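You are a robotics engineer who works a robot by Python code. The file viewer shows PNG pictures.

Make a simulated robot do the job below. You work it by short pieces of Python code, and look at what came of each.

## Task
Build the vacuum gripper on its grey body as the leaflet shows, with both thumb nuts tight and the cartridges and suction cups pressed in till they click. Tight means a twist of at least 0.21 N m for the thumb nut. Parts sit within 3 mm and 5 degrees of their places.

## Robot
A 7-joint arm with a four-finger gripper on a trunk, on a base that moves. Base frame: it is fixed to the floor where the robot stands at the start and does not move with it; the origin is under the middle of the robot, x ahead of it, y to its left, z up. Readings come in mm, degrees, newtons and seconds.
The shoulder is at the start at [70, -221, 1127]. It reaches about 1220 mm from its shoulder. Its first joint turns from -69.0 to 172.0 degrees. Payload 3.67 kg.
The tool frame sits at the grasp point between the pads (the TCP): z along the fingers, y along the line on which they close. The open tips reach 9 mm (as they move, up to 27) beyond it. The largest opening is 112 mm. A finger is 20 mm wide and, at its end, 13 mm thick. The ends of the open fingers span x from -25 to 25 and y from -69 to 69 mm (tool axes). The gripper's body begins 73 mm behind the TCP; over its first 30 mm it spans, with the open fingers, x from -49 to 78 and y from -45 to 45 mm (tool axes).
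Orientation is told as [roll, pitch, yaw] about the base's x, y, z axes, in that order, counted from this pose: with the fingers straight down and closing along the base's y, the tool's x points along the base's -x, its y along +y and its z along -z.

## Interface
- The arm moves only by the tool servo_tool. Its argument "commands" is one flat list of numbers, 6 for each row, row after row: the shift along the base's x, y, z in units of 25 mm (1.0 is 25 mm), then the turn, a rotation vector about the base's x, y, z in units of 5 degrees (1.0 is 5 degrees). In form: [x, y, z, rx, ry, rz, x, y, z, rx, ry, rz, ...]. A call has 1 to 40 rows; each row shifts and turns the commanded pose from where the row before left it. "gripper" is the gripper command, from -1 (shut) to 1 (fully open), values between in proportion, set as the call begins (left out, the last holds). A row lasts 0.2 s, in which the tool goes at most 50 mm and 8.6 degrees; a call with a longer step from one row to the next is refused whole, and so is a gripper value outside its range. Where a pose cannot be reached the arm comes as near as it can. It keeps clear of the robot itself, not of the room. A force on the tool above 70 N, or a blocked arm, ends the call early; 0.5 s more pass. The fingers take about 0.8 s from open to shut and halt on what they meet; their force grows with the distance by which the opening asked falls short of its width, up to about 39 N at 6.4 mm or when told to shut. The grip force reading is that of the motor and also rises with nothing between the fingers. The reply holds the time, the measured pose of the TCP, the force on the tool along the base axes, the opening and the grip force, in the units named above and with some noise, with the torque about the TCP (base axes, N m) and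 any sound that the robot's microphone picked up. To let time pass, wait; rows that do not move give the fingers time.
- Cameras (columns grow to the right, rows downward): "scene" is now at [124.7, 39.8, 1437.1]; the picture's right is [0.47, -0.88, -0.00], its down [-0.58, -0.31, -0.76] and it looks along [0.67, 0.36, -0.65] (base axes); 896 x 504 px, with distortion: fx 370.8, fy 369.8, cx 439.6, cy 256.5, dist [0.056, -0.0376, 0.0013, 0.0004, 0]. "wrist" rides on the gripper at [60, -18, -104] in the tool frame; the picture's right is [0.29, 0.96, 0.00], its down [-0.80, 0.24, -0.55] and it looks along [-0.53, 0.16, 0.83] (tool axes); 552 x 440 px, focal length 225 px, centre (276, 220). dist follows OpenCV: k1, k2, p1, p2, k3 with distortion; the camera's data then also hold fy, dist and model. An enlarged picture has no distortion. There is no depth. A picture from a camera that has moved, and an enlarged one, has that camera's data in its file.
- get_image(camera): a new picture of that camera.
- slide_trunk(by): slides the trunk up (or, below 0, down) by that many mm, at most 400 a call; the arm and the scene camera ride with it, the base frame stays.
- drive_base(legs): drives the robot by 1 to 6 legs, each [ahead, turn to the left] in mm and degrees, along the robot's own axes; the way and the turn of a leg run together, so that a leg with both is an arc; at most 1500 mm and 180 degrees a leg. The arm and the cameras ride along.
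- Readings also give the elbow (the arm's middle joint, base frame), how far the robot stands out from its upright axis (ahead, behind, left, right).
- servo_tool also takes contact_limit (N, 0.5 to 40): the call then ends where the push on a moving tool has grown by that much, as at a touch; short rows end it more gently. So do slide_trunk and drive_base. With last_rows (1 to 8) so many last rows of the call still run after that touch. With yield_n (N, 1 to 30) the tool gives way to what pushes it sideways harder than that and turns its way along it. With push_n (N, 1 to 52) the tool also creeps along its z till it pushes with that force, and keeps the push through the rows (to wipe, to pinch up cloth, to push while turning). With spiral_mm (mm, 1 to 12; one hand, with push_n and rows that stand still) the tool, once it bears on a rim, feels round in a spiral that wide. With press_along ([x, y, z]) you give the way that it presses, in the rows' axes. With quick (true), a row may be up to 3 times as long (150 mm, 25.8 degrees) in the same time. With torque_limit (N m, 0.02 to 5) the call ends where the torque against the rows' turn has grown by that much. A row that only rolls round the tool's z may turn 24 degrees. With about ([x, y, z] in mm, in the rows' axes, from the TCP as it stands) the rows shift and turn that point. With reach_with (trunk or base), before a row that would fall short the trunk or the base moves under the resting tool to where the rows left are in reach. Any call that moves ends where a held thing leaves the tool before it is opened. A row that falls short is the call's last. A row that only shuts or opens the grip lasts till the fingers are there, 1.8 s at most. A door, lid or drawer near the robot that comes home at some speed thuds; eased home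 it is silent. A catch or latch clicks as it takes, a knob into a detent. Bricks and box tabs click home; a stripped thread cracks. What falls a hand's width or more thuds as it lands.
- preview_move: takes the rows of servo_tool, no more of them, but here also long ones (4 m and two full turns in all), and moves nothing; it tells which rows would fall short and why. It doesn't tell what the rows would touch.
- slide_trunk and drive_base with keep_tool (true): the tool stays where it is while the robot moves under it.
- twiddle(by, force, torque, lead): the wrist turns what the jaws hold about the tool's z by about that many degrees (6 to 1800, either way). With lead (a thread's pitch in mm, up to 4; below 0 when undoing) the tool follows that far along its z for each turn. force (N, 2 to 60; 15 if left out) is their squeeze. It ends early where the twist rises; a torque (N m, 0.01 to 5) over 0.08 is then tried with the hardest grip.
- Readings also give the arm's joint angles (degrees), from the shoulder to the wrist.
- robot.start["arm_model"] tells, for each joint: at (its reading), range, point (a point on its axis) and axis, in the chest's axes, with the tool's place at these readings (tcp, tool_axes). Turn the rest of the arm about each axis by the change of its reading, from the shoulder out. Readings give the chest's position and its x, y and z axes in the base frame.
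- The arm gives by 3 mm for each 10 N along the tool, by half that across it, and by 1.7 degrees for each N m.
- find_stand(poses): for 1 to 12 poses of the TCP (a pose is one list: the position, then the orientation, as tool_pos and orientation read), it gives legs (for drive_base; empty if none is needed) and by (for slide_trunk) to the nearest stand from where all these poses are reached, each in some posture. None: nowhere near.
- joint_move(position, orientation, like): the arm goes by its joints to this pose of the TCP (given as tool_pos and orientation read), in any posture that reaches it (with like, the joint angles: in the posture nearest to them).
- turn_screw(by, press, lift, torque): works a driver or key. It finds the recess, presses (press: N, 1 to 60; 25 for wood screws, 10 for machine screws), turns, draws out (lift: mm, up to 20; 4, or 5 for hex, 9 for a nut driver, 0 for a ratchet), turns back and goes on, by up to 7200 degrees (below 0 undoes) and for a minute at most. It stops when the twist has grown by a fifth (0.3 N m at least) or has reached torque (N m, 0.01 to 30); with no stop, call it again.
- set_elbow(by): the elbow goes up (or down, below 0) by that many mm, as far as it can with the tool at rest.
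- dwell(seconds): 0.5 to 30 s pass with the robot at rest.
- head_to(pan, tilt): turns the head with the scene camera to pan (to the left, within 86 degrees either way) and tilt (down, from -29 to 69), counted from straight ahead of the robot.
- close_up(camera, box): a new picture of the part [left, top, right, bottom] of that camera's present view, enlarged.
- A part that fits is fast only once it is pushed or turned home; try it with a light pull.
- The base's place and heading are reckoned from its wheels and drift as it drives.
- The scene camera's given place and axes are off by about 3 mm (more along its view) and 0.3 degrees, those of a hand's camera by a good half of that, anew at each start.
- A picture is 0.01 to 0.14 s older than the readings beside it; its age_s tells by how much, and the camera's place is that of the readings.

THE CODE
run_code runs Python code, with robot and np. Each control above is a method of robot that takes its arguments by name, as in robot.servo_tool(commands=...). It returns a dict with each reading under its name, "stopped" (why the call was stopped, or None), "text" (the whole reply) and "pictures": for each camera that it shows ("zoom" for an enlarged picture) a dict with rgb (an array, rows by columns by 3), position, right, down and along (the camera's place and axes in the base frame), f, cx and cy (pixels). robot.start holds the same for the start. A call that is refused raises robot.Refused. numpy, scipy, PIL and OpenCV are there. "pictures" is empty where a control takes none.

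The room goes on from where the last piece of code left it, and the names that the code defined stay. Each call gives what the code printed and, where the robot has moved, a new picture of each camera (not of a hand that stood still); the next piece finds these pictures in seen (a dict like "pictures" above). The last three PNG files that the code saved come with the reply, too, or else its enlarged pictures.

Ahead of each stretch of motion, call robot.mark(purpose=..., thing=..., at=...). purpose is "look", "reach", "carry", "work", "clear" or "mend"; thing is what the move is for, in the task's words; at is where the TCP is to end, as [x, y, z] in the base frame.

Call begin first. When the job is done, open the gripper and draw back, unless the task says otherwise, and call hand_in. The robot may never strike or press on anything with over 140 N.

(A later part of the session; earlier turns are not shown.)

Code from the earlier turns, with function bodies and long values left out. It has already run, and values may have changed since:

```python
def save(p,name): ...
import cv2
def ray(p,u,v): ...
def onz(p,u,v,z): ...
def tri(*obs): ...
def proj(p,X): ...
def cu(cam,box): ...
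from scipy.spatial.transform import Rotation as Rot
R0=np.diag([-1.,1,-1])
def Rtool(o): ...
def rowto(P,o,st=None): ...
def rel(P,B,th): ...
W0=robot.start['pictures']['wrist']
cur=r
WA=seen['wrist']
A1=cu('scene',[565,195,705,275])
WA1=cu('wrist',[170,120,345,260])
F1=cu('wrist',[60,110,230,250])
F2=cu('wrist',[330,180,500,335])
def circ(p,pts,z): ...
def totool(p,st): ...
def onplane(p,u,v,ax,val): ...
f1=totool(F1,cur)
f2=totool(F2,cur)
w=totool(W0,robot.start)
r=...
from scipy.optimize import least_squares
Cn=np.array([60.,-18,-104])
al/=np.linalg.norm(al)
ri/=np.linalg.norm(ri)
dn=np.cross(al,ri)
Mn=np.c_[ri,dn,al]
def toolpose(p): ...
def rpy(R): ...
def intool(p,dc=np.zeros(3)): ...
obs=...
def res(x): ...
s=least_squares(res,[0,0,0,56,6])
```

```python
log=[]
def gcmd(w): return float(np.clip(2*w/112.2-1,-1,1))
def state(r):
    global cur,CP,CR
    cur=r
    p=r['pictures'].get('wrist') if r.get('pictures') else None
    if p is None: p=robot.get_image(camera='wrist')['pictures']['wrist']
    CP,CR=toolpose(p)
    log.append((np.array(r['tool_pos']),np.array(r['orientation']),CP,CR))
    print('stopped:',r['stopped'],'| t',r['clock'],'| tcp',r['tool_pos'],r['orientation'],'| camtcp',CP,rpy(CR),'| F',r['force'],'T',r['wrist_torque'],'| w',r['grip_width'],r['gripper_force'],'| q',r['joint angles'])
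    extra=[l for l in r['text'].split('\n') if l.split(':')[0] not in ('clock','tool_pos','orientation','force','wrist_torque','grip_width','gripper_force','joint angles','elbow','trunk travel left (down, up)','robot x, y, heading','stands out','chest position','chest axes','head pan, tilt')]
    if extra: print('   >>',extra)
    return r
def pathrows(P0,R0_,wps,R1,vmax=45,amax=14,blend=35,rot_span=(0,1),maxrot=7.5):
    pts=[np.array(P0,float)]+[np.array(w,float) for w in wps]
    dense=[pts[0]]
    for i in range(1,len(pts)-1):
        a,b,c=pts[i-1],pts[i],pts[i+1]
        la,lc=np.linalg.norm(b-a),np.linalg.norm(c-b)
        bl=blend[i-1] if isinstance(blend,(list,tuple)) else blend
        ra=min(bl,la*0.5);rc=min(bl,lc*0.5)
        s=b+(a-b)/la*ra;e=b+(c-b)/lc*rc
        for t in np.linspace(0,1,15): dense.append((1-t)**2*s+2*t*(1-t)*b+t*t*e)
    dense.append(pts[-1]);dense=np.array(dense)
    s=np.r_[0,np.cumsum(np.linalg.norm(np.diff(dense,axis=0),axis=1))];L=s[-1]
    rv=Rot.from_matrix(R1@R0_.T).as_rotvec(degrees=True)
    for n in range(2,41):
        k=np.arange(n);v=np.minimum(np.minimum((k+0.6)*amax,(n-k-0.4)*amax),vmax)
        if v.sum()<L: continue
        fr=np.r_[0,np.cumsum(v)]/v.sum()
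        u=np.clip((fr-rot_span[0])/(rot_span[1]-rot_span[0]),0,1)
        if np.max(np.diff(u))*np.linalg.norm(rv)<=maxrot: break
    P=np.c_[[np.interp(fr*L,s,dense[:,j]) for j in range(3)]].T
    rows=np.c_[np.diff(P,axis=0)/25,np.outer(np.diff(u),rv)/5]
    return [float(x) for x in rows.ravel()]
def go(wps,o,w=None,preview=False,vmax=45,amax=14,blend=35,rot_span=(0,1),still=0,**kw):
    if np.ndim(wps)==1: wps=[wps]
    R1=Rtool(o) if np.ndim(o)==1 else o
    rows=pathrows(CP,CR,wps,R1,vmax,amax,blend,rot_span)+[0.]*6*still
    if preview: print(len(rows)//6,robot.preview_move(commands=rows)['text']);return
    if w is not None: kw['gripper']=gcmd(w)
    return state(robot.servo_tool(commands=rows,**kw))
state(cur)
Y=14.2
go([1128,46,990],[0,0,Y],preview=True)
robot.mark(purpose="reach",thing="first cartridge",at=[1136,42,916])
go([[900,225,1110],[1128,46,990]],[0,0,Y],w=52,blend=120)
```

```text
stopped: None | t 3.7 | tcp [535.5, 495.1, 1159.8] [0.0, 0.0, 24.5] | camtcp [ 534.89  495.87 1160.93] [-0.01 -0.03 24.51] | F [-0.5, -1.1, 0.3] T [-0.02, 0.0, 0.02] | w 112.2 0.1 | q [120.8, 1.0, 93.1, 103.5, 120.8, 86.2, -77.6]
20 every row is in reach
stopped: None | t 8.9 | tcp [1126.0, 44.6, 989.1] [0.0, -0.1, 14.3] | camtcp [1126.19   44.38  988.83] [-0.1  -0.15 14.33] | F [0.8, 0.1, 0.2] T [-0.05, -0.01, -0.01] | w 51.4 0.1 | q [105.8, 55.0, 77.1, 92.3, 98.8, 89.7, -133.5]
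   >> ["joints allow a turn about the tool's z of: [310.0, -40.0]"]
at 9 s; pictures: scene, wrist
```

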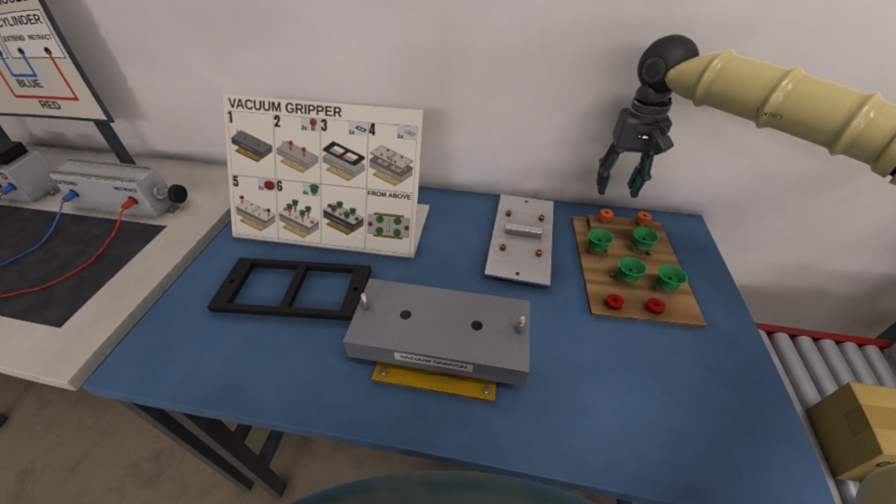

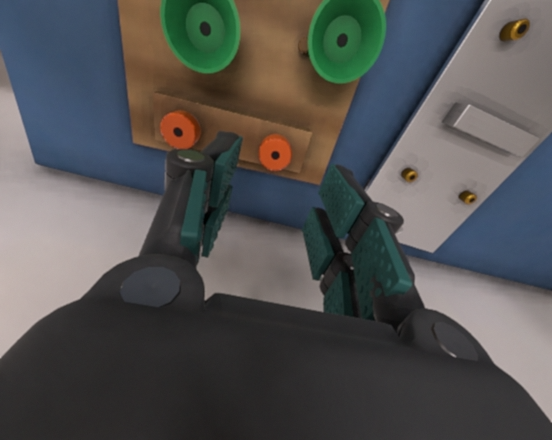

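```python
B1=cu('wrist',[150,80,330,225])
B2=cu('wrist',[150,0,400,110])
B3=cu('scene',[560,140,700,235])
```

```text
at 9 s; pictures: 064_zoom.png, 065_zoom.png, 066_zoom.png
```

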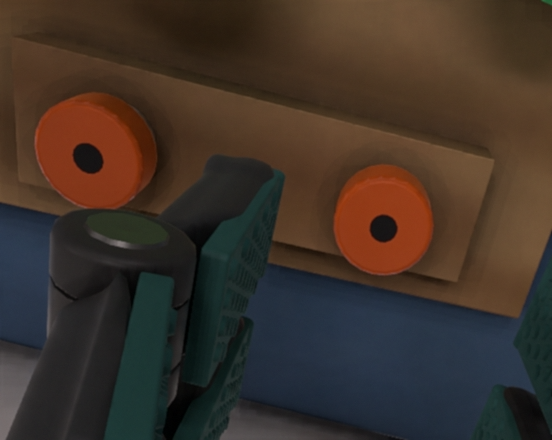

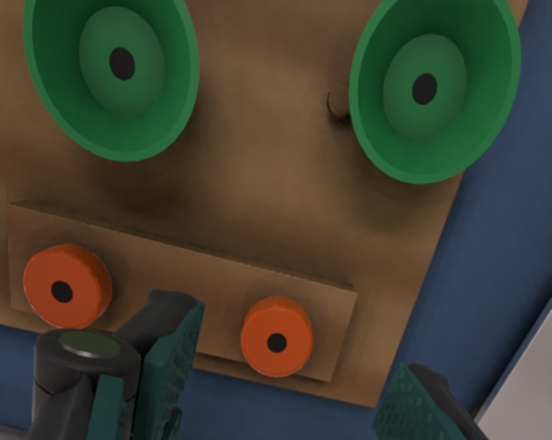

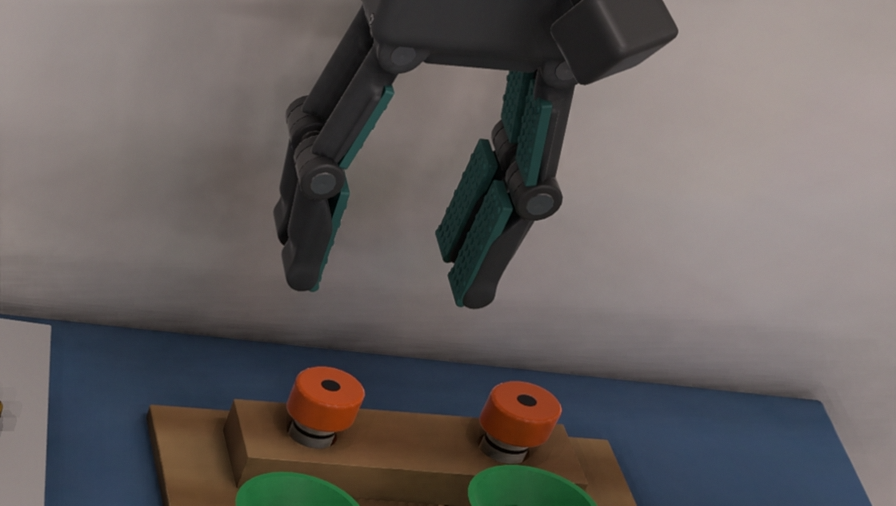

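```python
def dot(p,u,v,r=22,thr=None,dark=True):
    g=p['rgb'].astype(float).max(2);u0,v0=max(int(u)-r,0),max(int(v)-r,0)
    w=g[v0:int(v)+r+1,u0:int(u)+r+1];c=np.median(g[int(v)-2:int(v)+3,int(u)-2:int(u)+3])
    edge=np.median(np.r_[w[0],w[-1],w[:,0],w[:,-1]])
    t=thr or (c+edge)/2
    m=((w<t) if dark else (w>t)).astype(np.uint8);n,lab=cv2.connectedComponents(m);k=lab[int(v)-v0,int(u)-u0]
    ys,xs=np.nonzero(lab==k);return xs.mean()+u0,ys.mean()+v0
def D(p,u,v,**k):
    x,y=dot(p,u,v,**k);return (p,x,y)
for n,o in dict(c1=[D(B1,384,228),D(B3,330,385)],c2=[D(B1,88,158),D(B3,526,400)],cup1=[D(B2,425,88),D(A1,233,288)],cup2=[D(B2,122,63),D(A1,507,279)]).items():
    print(n,[np.round(x[1:],1) for x in o],tri(*o))
print(tri(D(B3,330,385),D(B1,384,228)), onz(*D(A1,278,112),902),onz(*D(B3,330,385),902),onz(*D(B1,384,228),902))
print('cap',circ(B1,[(334,228),(432,228),(383,274),(383,179)],902))
print('-y tip',onplane(intool(B1),283,172,1,-25.7),onplane(intool(B1),283,172,0,25))
print('+y tip',onplane(intool(B2),401,364,1,25.7),onplane(intool(B2),401,364,0,25))
print('-y tip',onplane(intool(B2),204,303,1,-25.7),onplane(intool(B2),204,303,0,25))
print(B3['position'],A1['position'],B3['along'],A1['along'])
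```

```text
c1 [array([383., 228.]), array([330.5, 385.1])] (array([1122.75,   42.34,  911.  ]), [1.15, 1.15])
c2 [array([ 87.6, 157.8]), array([526.4, 399.9])] (array([1145.34,  -32.05,  912.  ]), [0.11, 0.11])
cup1 [array([424.1,  88.6]), array([233. , 287.3])] (array([1035.48,   42.55,  899.23]), [1.09, 1.09])
cup2 [array([121.7,  63.3]), array([506.9, 278.9])] (array([1077.3 ,  -39.52,  900.04]), [0.16, 0.16])
(array([1122.75,   42.34,  911.  ]), [1.15, 1.15]) [1136.42   42.19  902.  ] [1136.45   42.27  902.  ] [1124.9    42.65  902.  ]
cap (array([1124.98,   42.68]), np.float64(27.32795919167728))
-y tip [ 30.58 -25.7    5.58] [ 25.   -27.16  26.35]
+y tip [25.8  25.7  21.29] [25.   26.72 24.21]
-y tip [ 30.02 -25.7    6.82] [ 25.   -26.99  25.36]
[ 367.7  108.2 1430.7] [ 367.2  108.7 1431.1] [ 0.64  0.29 -0.71] [ 0.64  0.29 -0.71]
at 9 s; pictures: none, as the robot has not moved
```

```python
for X in ([25,-25.7,24],[5,-25.7,24],[-5,-25.7,24],[-25,-25.7,24],[25,25.7,24]):
    print(X,proj(B3,CP+CR@np.array(X)))
T1=cu('scene',[590,165,660,205])
for X in ([25,-25.7,24],[5,-25.7,24],[-5,-25.7,24],[-25,-25.7,24],[25,25.7,24]):
    print(X,proj(T1,CP+CR@np.array(X)))
print(T1['f'])
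```

```text
[25, -25.7, 24] [448.76 317.8 ]
[5, -25.7, 24] [439.99 288.17]
[-5, -25.7, 24] [435.71 273.74]
[-25, -25.7, 24] [427.38 245.63]
[25, 25.7, 24] [312.46 304.32]
[25, -25.7, 24] [507.04 436.4 ]
[5, -25.7, 24] [486.27 366.28]
[-5, -25.7, 24] [476.15 332.13]
[-25, -25.7, 24] [456.44 265.59]
[25, 25.7, 24] [184.46 404.49]
4697.6
at 9 s; pictures: 067_zoom.png
```

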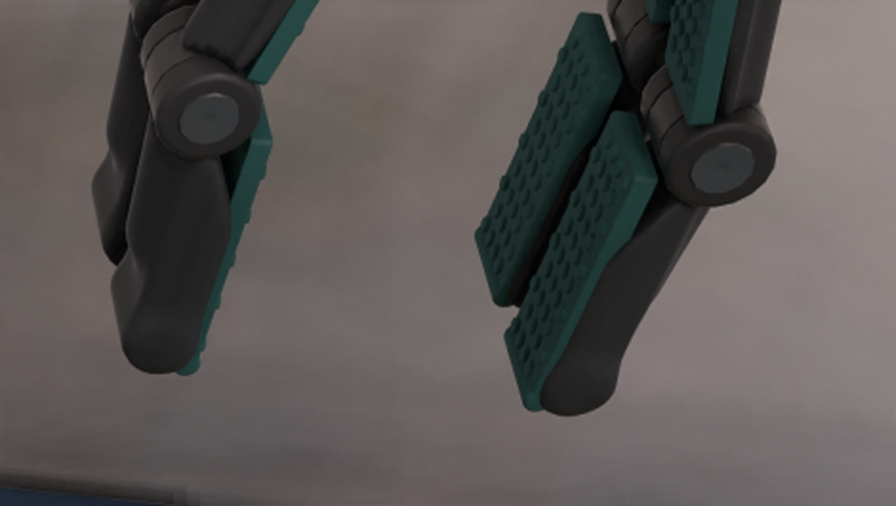

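```python
go([1124.5,42.6,948],[0,0,Y],vmax=25)
B4=cu('wrist',[200,100,360,230])
B5=cu('wrist',[70,80,230,210])
B6=cu('scene',[570,180,670,240])
```

```text
stopped: None | t 10.1 | tcp [1125.8, 42.3, 948.7] [0.0, -0.1, 14.3] | camtcp [1124.79   43.11  949.28] [-0.04 -0.09 14.27] | F [-0.5, -0.3, 0.8] T [0.01, 0.0, -0.02] | w 51.4 0.0 | q [102.6, 55.6, 77.1, 93.2, 96.8, 87.1, -133.1]
   >> ["joints allow a turn about the tool's z of: [300.0, -40.0]"]
at 10 s; pictures: scene, wrist, 070_zoom.png, 071_zoom.png, 072_zoom.png
```

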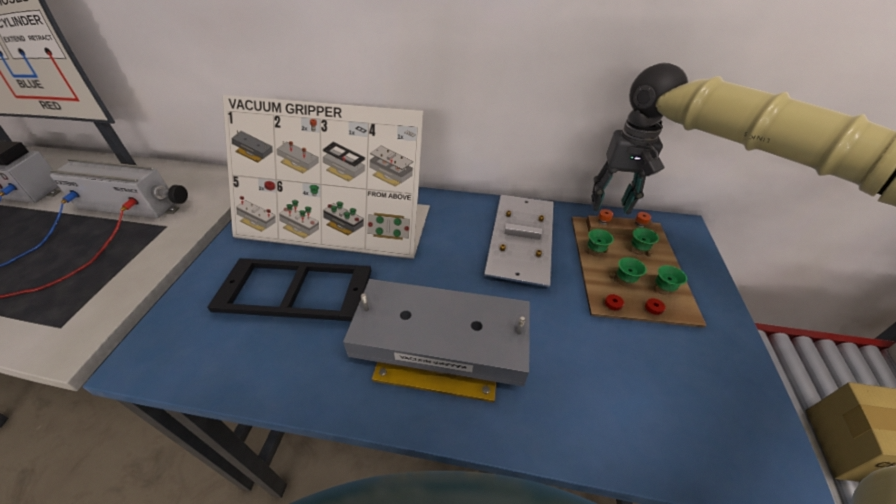

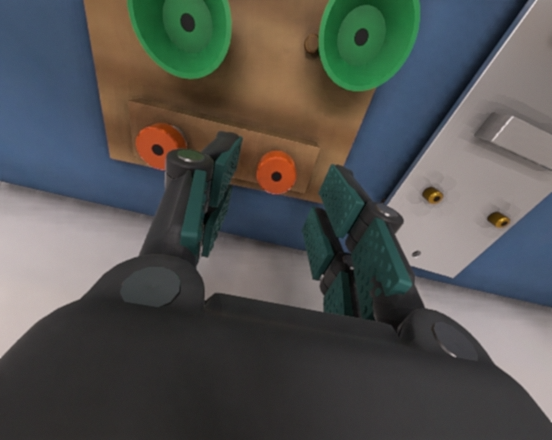

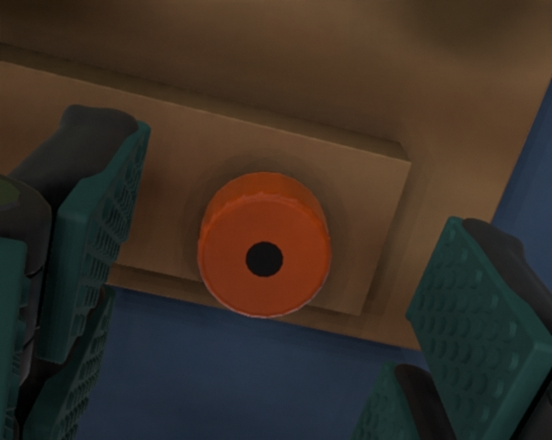

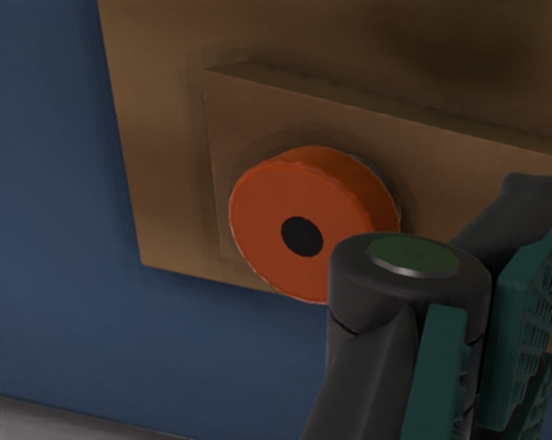

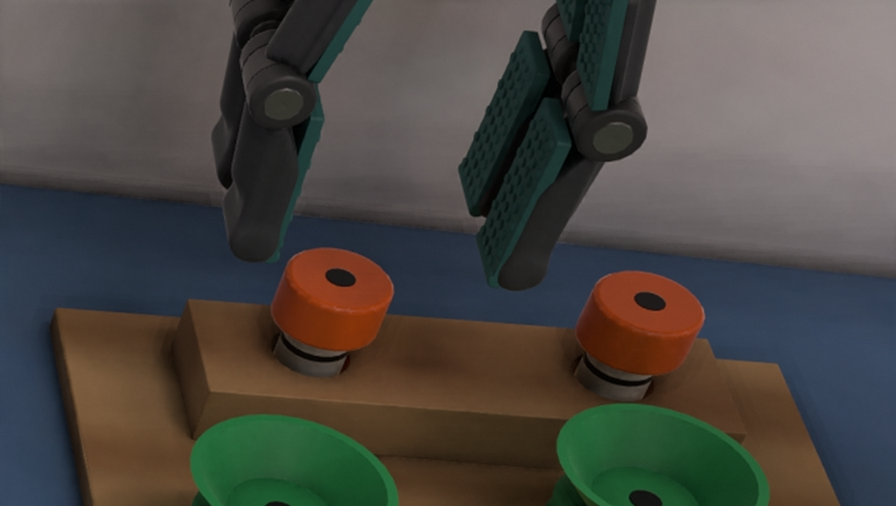

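```python
WB=seen['wrist']
B7=cu('wrist',[150,0,400,110])
c1=tri(D(B1,384,228),D(B4,264,259,r=30));c2=tri(D(B1,88,158),D(B5,302,236,r=32));print(c1,c2)
print('cups',tri(D(B2,425,88),D(B7,*proj(B7,onz(WB,361,37,895)))),tri(D(B2,122,63),D(B7,*proj(B7,onz(WB,187,22,895)))))
for z in (900,902,904,906,908): print(z,onz(*D(B1,384,228),z),onz(*D(B4,264,259,r=30),z),onz(*D(B1,88,158),z),onz(*D(B5,302,236,r=32),z),circ(B4,[(197,252),(331,252),(264,318),(264,194)],z)[1])
# cap height from scene picture: front rim top and bottom
Pc=onz(*D(B6,340,278),902)
d=Pc-B6['position'];d[2]=0;d/=np.linalg.norm(d)
for h in (0,12,14,16,18): print(h,proj(B6,Pc-13.9*d-[0,0,h]))
for h in (20,25,30): print('stem',h,proj(B6,Pc-9*d-[0,0,h]))
```

```text
(array([1122.14,   41.42,  911.35]), [0.32, 0.32]) (array([1147.99,  -33.48,  905.7 ]), [0.25, 0.25])
cups (array([1037.48,   39.91,  910.04]), [0.14, 0.14]) (array([1077.62,  -43.43,  886.19]), [0.05, 0.05])
900 [1125.45   42.97  900.  ] [1126.04   44.14  900.  ] [1150.2   -35.12  900.  ] [1151.07  -34.96  900.  ] 28.520113572199868
902 [1124.9    42.65  902.  ] [1125.32   43.71  902.  ] [1149.39  -34.62  902.  ] [1150.02  -34.36  902.  ] 28.147788329754132
904 [1124.35   42.33  904.  ] [1124.6    43.27  904.  ] [1148.58  -34.13  904.  ] [1148.98  -33.76  904.  ] 27.775463087374607
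906 [1123.8    42.01  906.  ] [1123.88   42.84  906.  ] [1147.77  -33.64  906.  ] [1147.93  -33.16  906.  ] 27.40313784477725
908 [1123.24   41.69  908.  ] [1123.16   42.4   908.  ] [1146.96  -33.15  908.  ] [1146.88  -32.56  908.  ] 27.030812602415125
0 [329.39 305.39]
12 [315.59 340.13]
14 [313.32 345.85]
16 [311.05 351.56]
18 [308.8  357.24]
stem 20 [310.53 352.88]
stem 25 [304.94 366.96]
stem 30 [299.39 380.92]
at 10 s; pictures: 074_zoom.png
```

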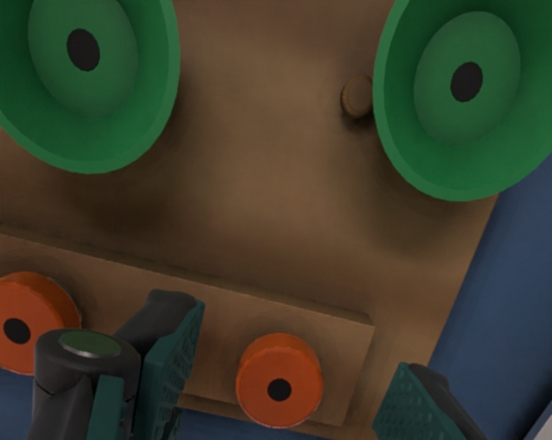

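```python
def grip(w,**kw): return state(robot.servo_tool(commands=[0.]*6,gripper=gcmd(w),**kw))
go([1125.6,43.8,918.0],[0,0,Y],vmax=15)
grip(0)
G1=cu('wrist',[210,130,350,250])
G2=cu('scene',[570,185,650,240])
```

```text
stopped: None | t 11.1 | tcp [1126.6, 45.6, 918.7] [0.0, -0.1, 13.9] | camtcp [1126.09   46.32  918.17] [-0.14  0.08 13.81] | F [0.3, 0.0, -0.4] T [0.02, 0.0, -0.03] | w 51.4 0.1 | q [100.9, 55.2, 76.0, 93.0, 95.9, 84.7, -132.6]
   >> ["joints allow a turn about the tool's z of: [300.0, -40.0]"]
stopped: None | t 11.9 | tcp [1125.7, 44.6, 918.4] [0.0, -0.1, 13.9] | camtcp [1126.76   44.56  919.35] [ 0.06 -0.03 13.86] | F [1.8, -0.8, 1.4] T [-0.03, 0.01, 0.02] | w 26.4 38.9 | q [100.9, 55.3, 76.0, 93.0, 95.9, 84.7, -132.6]
   >> ['mean force: [0.18, -0.16, 0.97]', "joints allow a turn about the tool's z of: [300.0, -40.0]"]
at 12 s; pictures: scene, wrist, 079_zoom.png, 080_zoom.png
```

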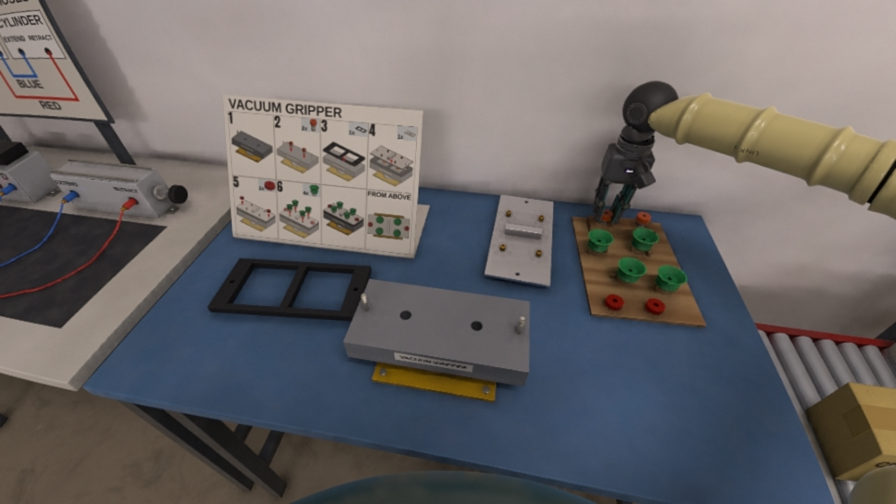

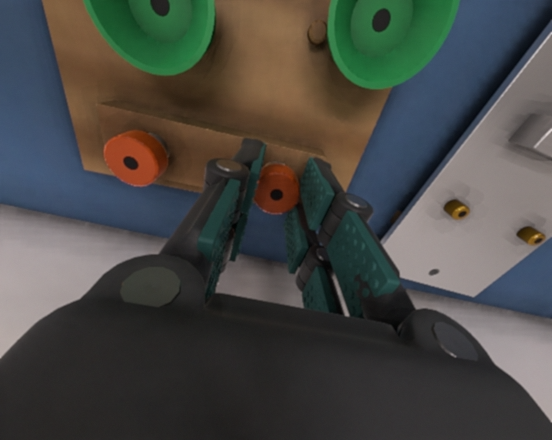

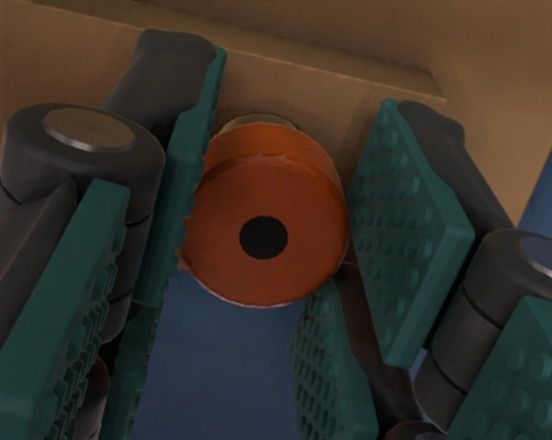

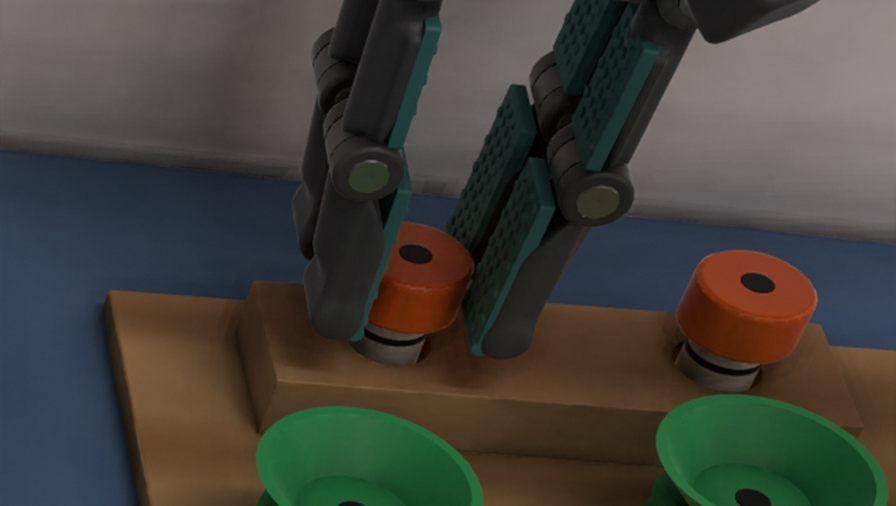

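```python
print('held dot',onplane(intool(G1),*dot(G1,263,237,r=36),2,14.5))
def state(r,quiet=False):
    global cur,CP,CR
    cur=r
    p=r['pictures'].get('wrist') if r.get('pictures') else None
    if p is None: p=robot.get_image(camera='wrist')['pictures']['wrist']
    P1,R1=toolpose(p);P2,R2=np.array(r['tool_pos']),Rtool(r['orientation'])
    log.append((P2,np.array(r['orientation']),P1,R1,r['joint angles'],r['chest position'],r['chest axes']))
    CP=(P1+P2)/2;CR=Rot.from_matrix([R1,R2]).mean().as_matrix()
    print('stop:',r['stopped'],'| t',r['clock'],'| tcp',CP,rpy(CR),'(d',P2-P1,') | F',r['force'],'T',r['wrist_torque'],'| w',r['grip_width'],r['gripper_force'],'| q',r['joint angles'])
    extra=[l for l in r['text'].split('\n') if l.split(':')[0] not in ('clock','tool_pos','orientation','force','wrist_torque','grip_width','gripper_force','joint angles','elbow','trunk travel left (down, up)','robot x, y, heading','stands out','chest position','chest axes','head pan, tilt')]
    if extra: print('   >>',extra)
    return r
def wz(box):
    p=dict(cu('wrist',box));p['position']=CP+CR@Cn;p['right']=CR@ri;p['down']=CR@dn;p['along']=CR@al;p['CP']=CP.copy();p['CR']=CR.copy();return p
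state(cur)
robot.mark(purpose="carry",thing="first cartridge to the body's right hole",at=[698.5,194.5,965])
go([[CP[0],CP[1],975],[CP[0]-10,CP[1]+3,1035],[730,183,1045],[698.5,194.5,1015]],[0,0,Y],blend=[10,60,40],rot_span=(0.2,0.9))
H1=wz([200,90,360,250])
H2=cu('scene',[420,230,560,350])
```

```text
held dot [ 1.64 -0.18 14.5 ]
stop: None | t 11.9 | tcp [1126.23   44.58  918.87] [ 0.03 -0.06 13.88] (d [-1.06  0.04 -0.95] ) | F [1.8, -0.8, 1.4] T [-0.03, 0.01, 0.02] | w 26.4 38.9 | q [100.9, 55.3, 76.0, 93.0, 95.9, 84.7, -132.6]
   >> ['mean force: [0.18, -0.16, 0.97]', "joints allow a turn about the tool's z of: [300.0, -40.0]"]
stop: None | t 15.7 | tcp [ 699.09  195.37 1013.55] [ 0.31  0.18 14.32] (d [-0.38  0.07  0.9 ] ) | F [0.1, -1.0, -0.5] T [0.01, 0.03, 0.0] | w 26.4 38.6 | q [112.1, 41.5, 82.7, 136.0, 107.0, 83.3, -77.4]
   >> ["joints allow a turn about the tool's z of: [300.0, -100.0]"]
at 16 s; pictures: scene, wrist, 085_zoom.png, 086_zoom.png
```

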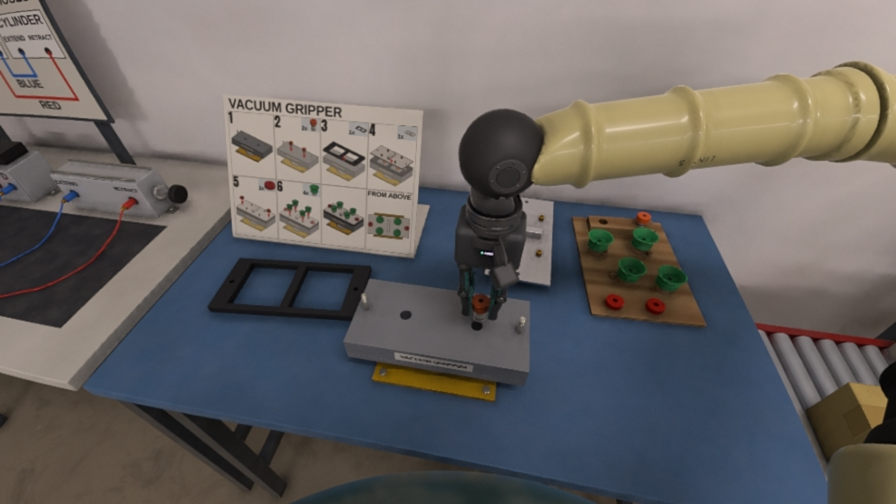

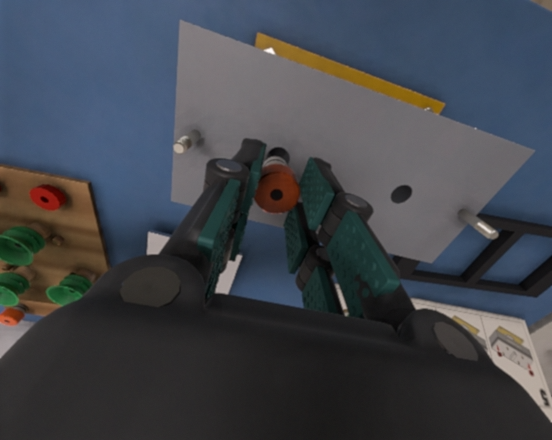

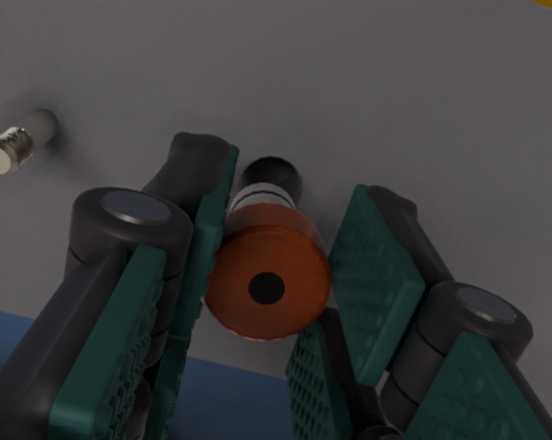

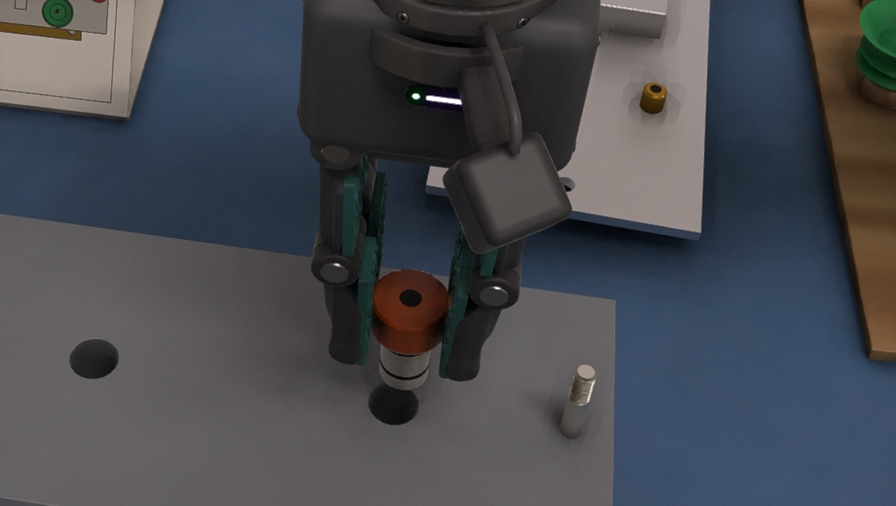

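```python
H3=wz([232,125,324,215])
H4=cu('scene',[440,285,520,340])
H5=wz([360,120,540,270])
```

```text
at 16 s; pictures: 088_zoom.png, 089_zoom.png, 090_zoom.png
```

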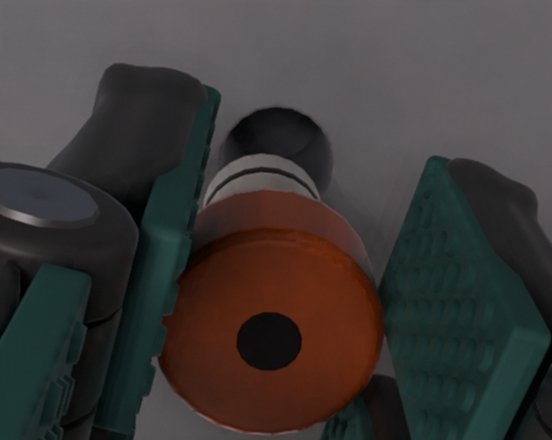

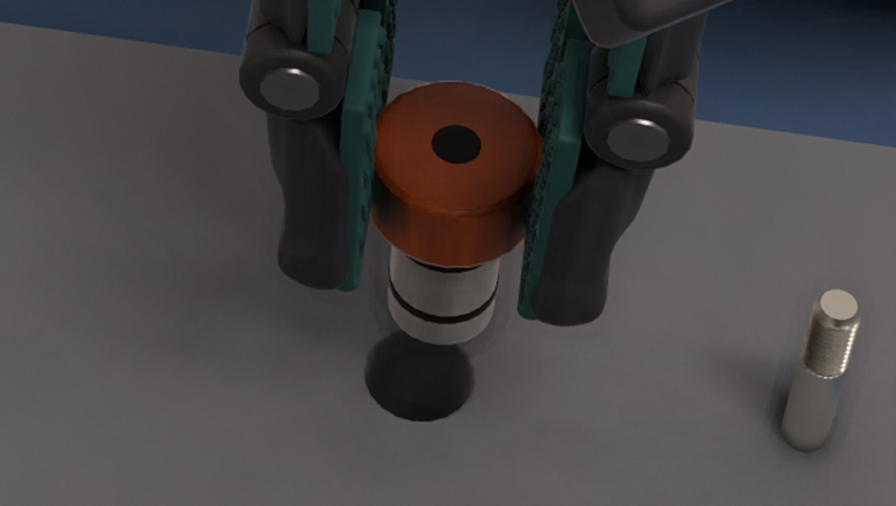

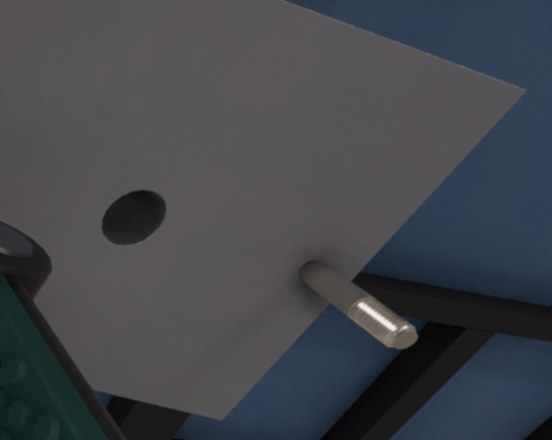

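```python
H6=wz([150,10,290,215])
H7=wz([0,160,130,330])
```

```text
at 16 s; pictures: 091_zoom.png, 092_zoom.png
```

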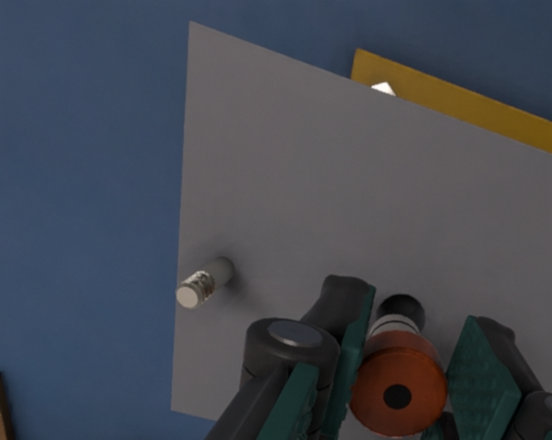

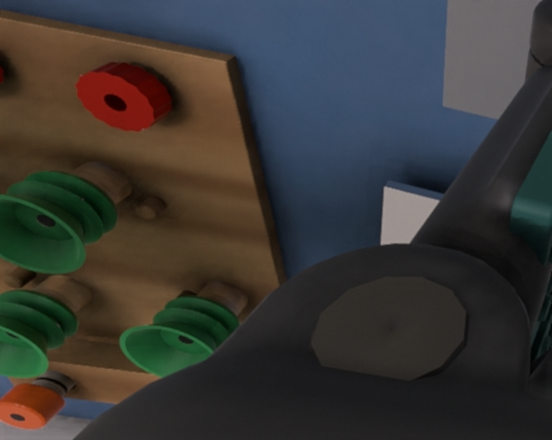

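```python
def fitrect(obs,x0,free_tilt=False):
    # obs: (pic,u,v,(long,short,up)) ; pose x,y,z,yaw(of the a axis)
    def W(x,m):
        R=Rot.from_euler('xyz',[x[4],x[5],x[3]] if free_tilt else [0,0,x[3]],degrees=True).as_matrix()
        return x[:3]+R@np.array([m[1],m[0],m[2]])
    s=least_squares(lambda x:np.concatenate([(proj(p,W(x,m))-[u,v])/p['f']*1000 for p,u,v,m in obs]),list(x0)+([0,0] if free_tilt else []))
    return s.x,np.round(s.fun,1),lambda m:W(s.x,m)
ob=[(H5,526,89.5,(140,-65,0)),(H5,222,419,(140,65,0)),(H6,189.5,20.5,(-140,-65,0)),(H6,171,409.5,(-140,65,0))]
for ft in (False,True):
    x,f,Wb=fitrect(ob,[685,250,935,14.2],ft);print(x,f,'holeR',Wb((-58.2,0,0)),'holeL',Wb((58.2,0,0)))
x,f,Wb=fitrect(ob,[685,250,935,14.2]);zb=x[2]
print('holeL',onz(*D(H5,134,217,r=45),zb))
print('holeR',circ(H3,[(219,160),(232,127),(275,107),(315,122),(334,160),(331,182)],zb))
for zt in (13,14.5,16):
    q=intool(H3);Q=np.array([onplane(q,u,v,2,zt)[:2] for u,v in [(158,350),(200,411),(270,434),(340,412),(383,340),(270,237)]])
    A=np.c_[2*Q,np.ones(len(Q))];s=np.linalg.lstsq(A,(Q**2).sum(1),rcond=None)[0];print(zt,s[:2],2*np.sqrt(s[2]+s[0]**2+s[1]**2),onplane(q,*dot(H3,269,341,r=48),2,zt))
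dotW=CP+CR@onplane(intool(H3),*dot(H3,269,341,r=48),2,14.5);print('dot in base',dotW)
hs=circ(H4,[(365,377),(420,420),(474,380),(380,345),(385,408),(458,409)],935.5);print('scene hole',hs)
print('scene dot',onz(*D(H4,456,144,r=36),935.5+dotW[2]-zb))
for L in (40,42,44,46,48): print(L,circ(H4,[(389,304),(405,333),(440,346),(478,335),(495,310)],935.5+dotW[2]-zb-L))
```

```text
[681.17 251.91 936.49  14.51] [ 1.3  0.1 -2.1 -0.  -0.8  0.2  1.4 -0.5] holeR [695.75 195.56 936.49] holeL [666.6  308.25 936.49]
[681.09 251.91 936.59  14.5   -0.02  -0.31] [ 0.1 -0.7 -0.9  0.9 -0.  -0.2  0.6  0.4] holeR [695.67 195.57 936.61] holeL [666.52 308.26 936.56]
holeL [666.33 308.18 936.49]
holeR (array([695.99, 196.02]), np.float64(19.36655306222205))
13 [ 2.44 -0.23] 26.439956698552123 [ 2.29 -0.39 13.  ]
14.5 [ 1.7 -0. ] 26.77893050237972 [ 1.55 -0.17 14.5 ]
16 [0.96 0.22] 27.117904306207315 [ 0.81  0.06 16.  ]
dot in base [697.56 194.88 999.06]
scene hole (array([702.05, 195.74]), np.float64(18.538891087454097))
scene dot [704.01 194.92 998.07]
40 (array([702.22, 193.61]), np.float64(17.90551567734049))
42 (array([703.63, 193.97]), np.float64(17.98115664420766))
44 (array([705.05, 194.33]), np.float64(18.056797611011643))
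46 (array([706.46, 194.69]), np.float64(18.132438577876016))
48 (array([707.88, 195.06]), np.float64(18.208079544674554))
at 16 s; pictures: none, as the robot has not moved
```

```python
Y=14.5
go(CP+[-1.8,0.85,-17],[0,0,Y],vmax=10,amax=8)
I1=wz([232,125,324,215])
I2=cu('scene',[440,290,520,345])
def cartcheck(pw,ps,zt=14.5,dw=(269,341),ds=None,hole_s=(702.05,195.74),zs=935.5,zbody=936.5):
    dW=CP+CR@onplane(intool(pw),*dot(pw,*dw,r=48),2,zt)
    print('dot base',dW)
    h=dW[2]-zbody
    if ds is None: ds=proj(ps,dW+[6,0,-1])
    print('scene dot - hole',onz(*D(ps,*ds,r=36),zs+h)[:2]-hole_s,ds)
cartcheck(I1,I2)
```

```text
stop: None | t 16.9 | tcp [697.25 195.09 996.54] [-0.23  0.27 14.31] (d [ 0.7  -0.39  1.33] ) | F [-0.4, -0.6, -0.7] T [0.01, 0.0, 0.01] | w 26.4 38.8 | q [111.1, 40.9, 81.3, 136.3, 105.1, 82.6, -76.6]
   >> ["joints allow a turn about the tool's z of: [300.0, -100.0]"]
dot base [695.74 194.48 982.04]
scene dot - hole [ 0.57 -0.34] [445.99 173.68]
at 17 s; pictures: scene, wrist, 095_zoom.png, 096_zoom.png
```

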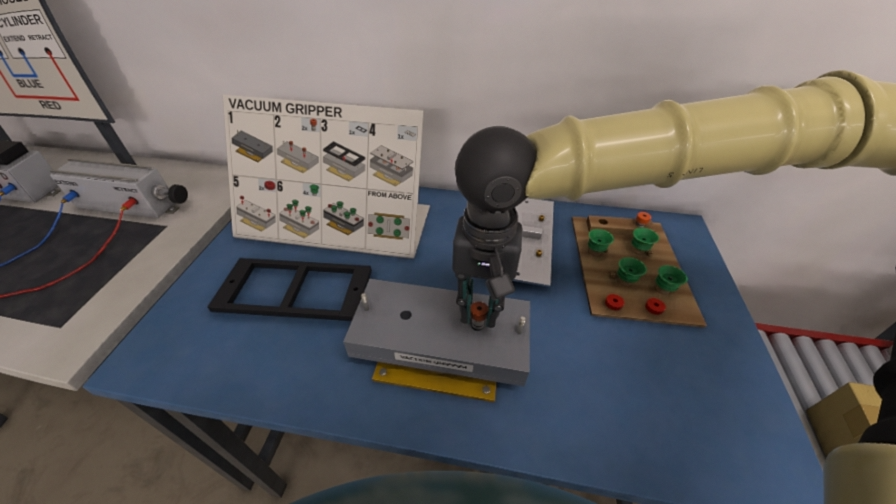

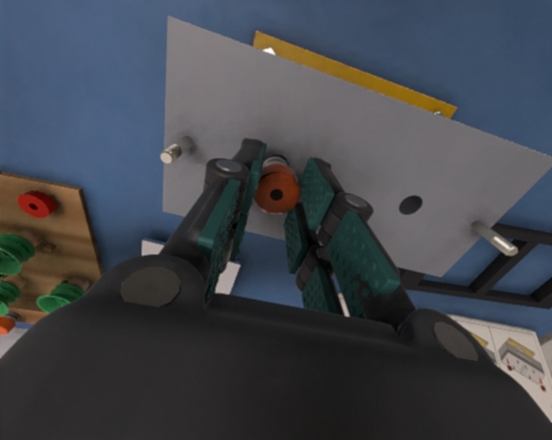

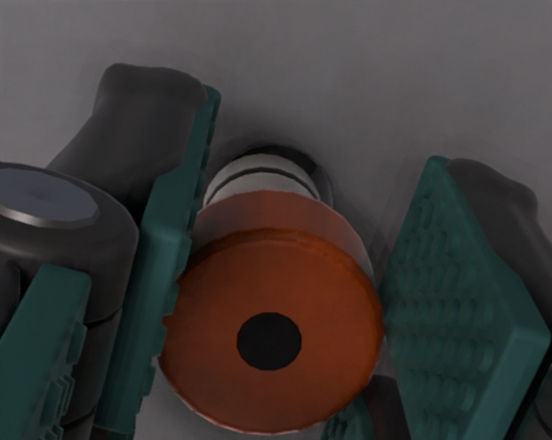

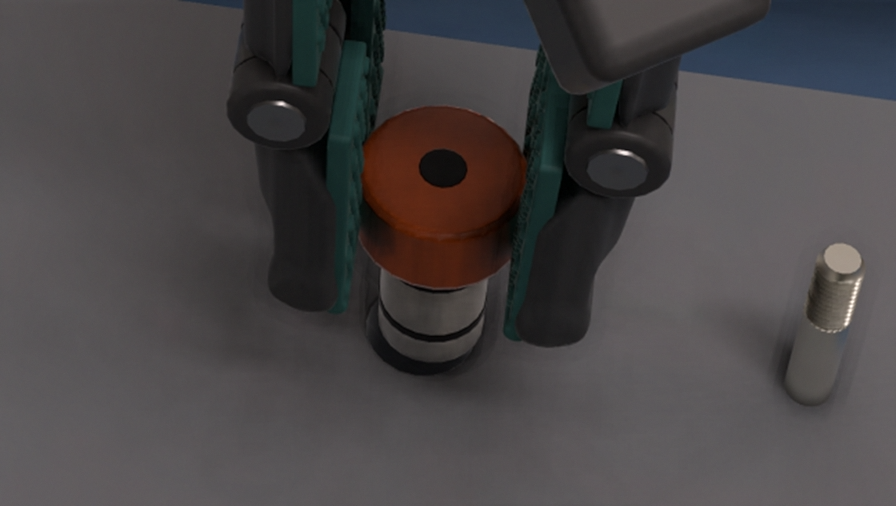

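```python
robot.mark(purpose="work",thing="press first cartridge into the body",at=[697.2,195.9,965])
rows=[0,0.8/25,-1/25,0,0,0]+[0,0,-3/25,0,0,0]*10
r=state(robot.servo_tool(commands=rows,contact_limit=8))
I2=cu('scene',[440,290,520,345])
```

```text
stop: stopped in row 10: the force on the tool changed by as much as was asked; the commanded pose now lies on the row's line, as far along as the tool got | t 19.3 | tcp [697.76 197.89 975.21] [-0.08  0.23 14.26] (d [0.89 0.42 0.58] ) | F [-1.8, 1.6, -2.3] T [0.11, 0.09, 0.02] | w 26.4 39.3 | q [109.4, 40.8, 80.3, 136.8, 102.7, 81.6, -75.9]
   >> ["joints allow a turn about the tool's z of: [300.0, -90.0]", "stopped in row 10: the force on the tool changed by as much as was asked; the commanded pose now lies on the row's line, as far along as the tool got"]
at 19 s; pictures: scene, wrist, 100_zoom.png
```

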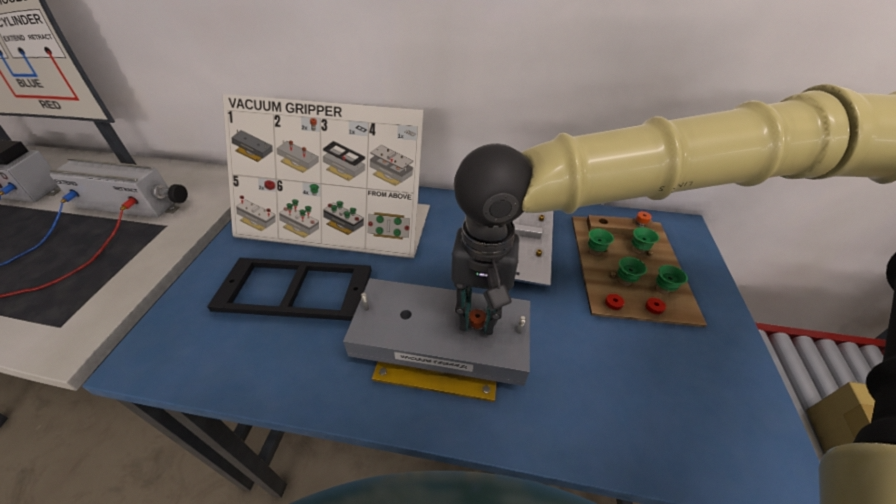

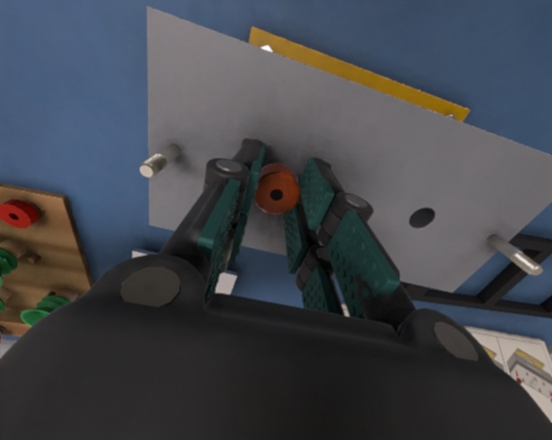

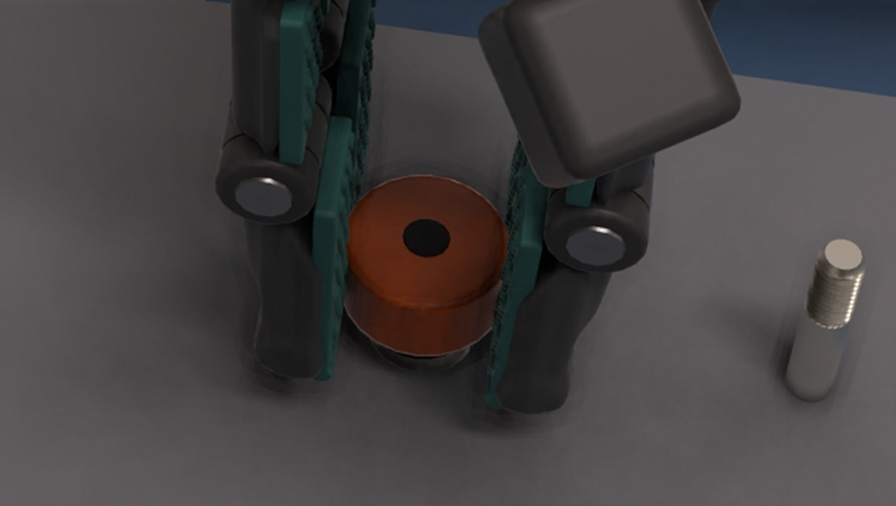

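```python
r=state(robot.servo_tool(commands=[0,0,-2/25,0,0,0]*10,contact_limit=30))
I2=cu('scene',[440,290,520,345]);I1=wz([232,125,324,215])
```

```text
stop: None | t 21.5 | tcp [696.57 196.21 965.93] [ 0.01  0.12 14.26] (d [-0.34 -1.42 -0.25] ) | F [-3.1, -1.6, 21.0] T [0.02, 0.11, 0.02] | w 26.4 38.5 | q [108.8, 40.6, 79.4, 136.9, 101.3, 81.0, -75.7]
   >> ["joints allow a turn about the tool's z of: [250.0, -90.0]", 'heard: snap']
at 22 s; pictures: scene, wrist, 104_zoom.png, 105_zoom.png
```

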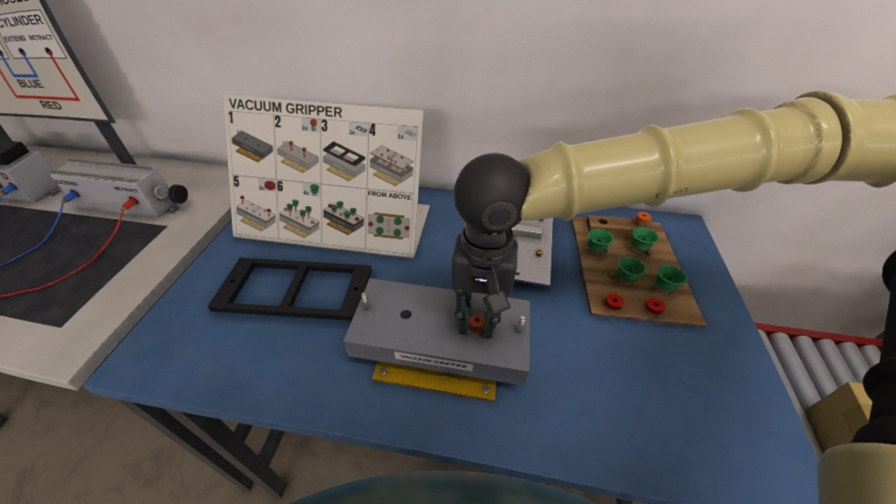

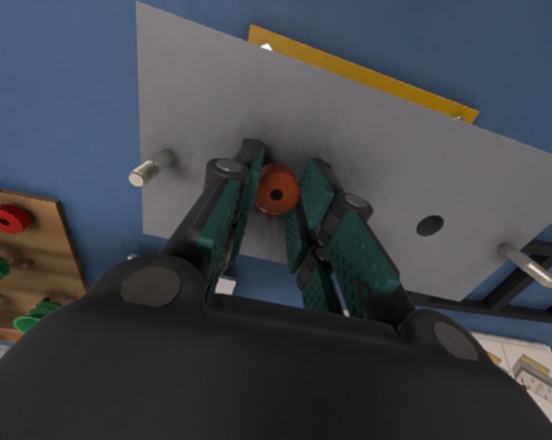

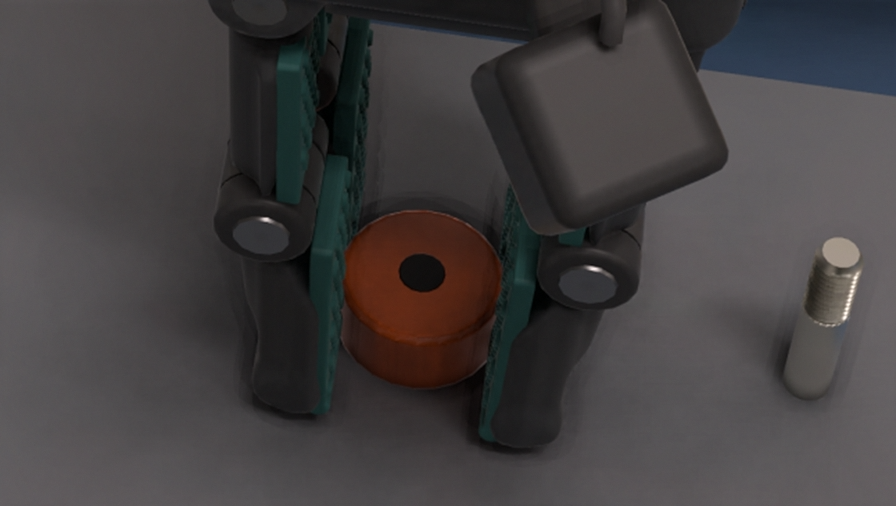

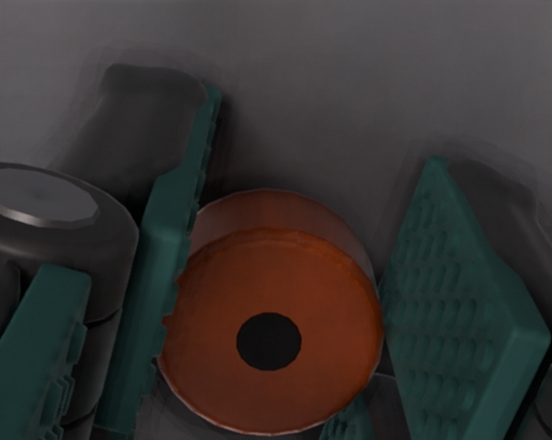

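```python
r=state(robot.servo_tool(commands=[0,0,2/25,0,0,0]*6+[0,0,1/25,0,0,0]+[0]*12,contact_limit=26))
```

```text
stop: None | t 23.5 | tcp [696.93 196.89 965.92] [-0.05  0.37 14.36] (d [ 0.54 -0.97  1.75] ) | F [-1.9, 1.9, -9.5] T [0.12, 0.05, -0.01] | w 26.4 38.7 | q [109.1, 40.7, 79.4, 137.0, 101.6, 80.9, -75.7]
   >> ['mean force: [-2.01, 1.31, -10.4]', "joints allow a turn about the tool's z of: [300.0, -90.0]"]
at 24 s; pictures: scene, wrist
```

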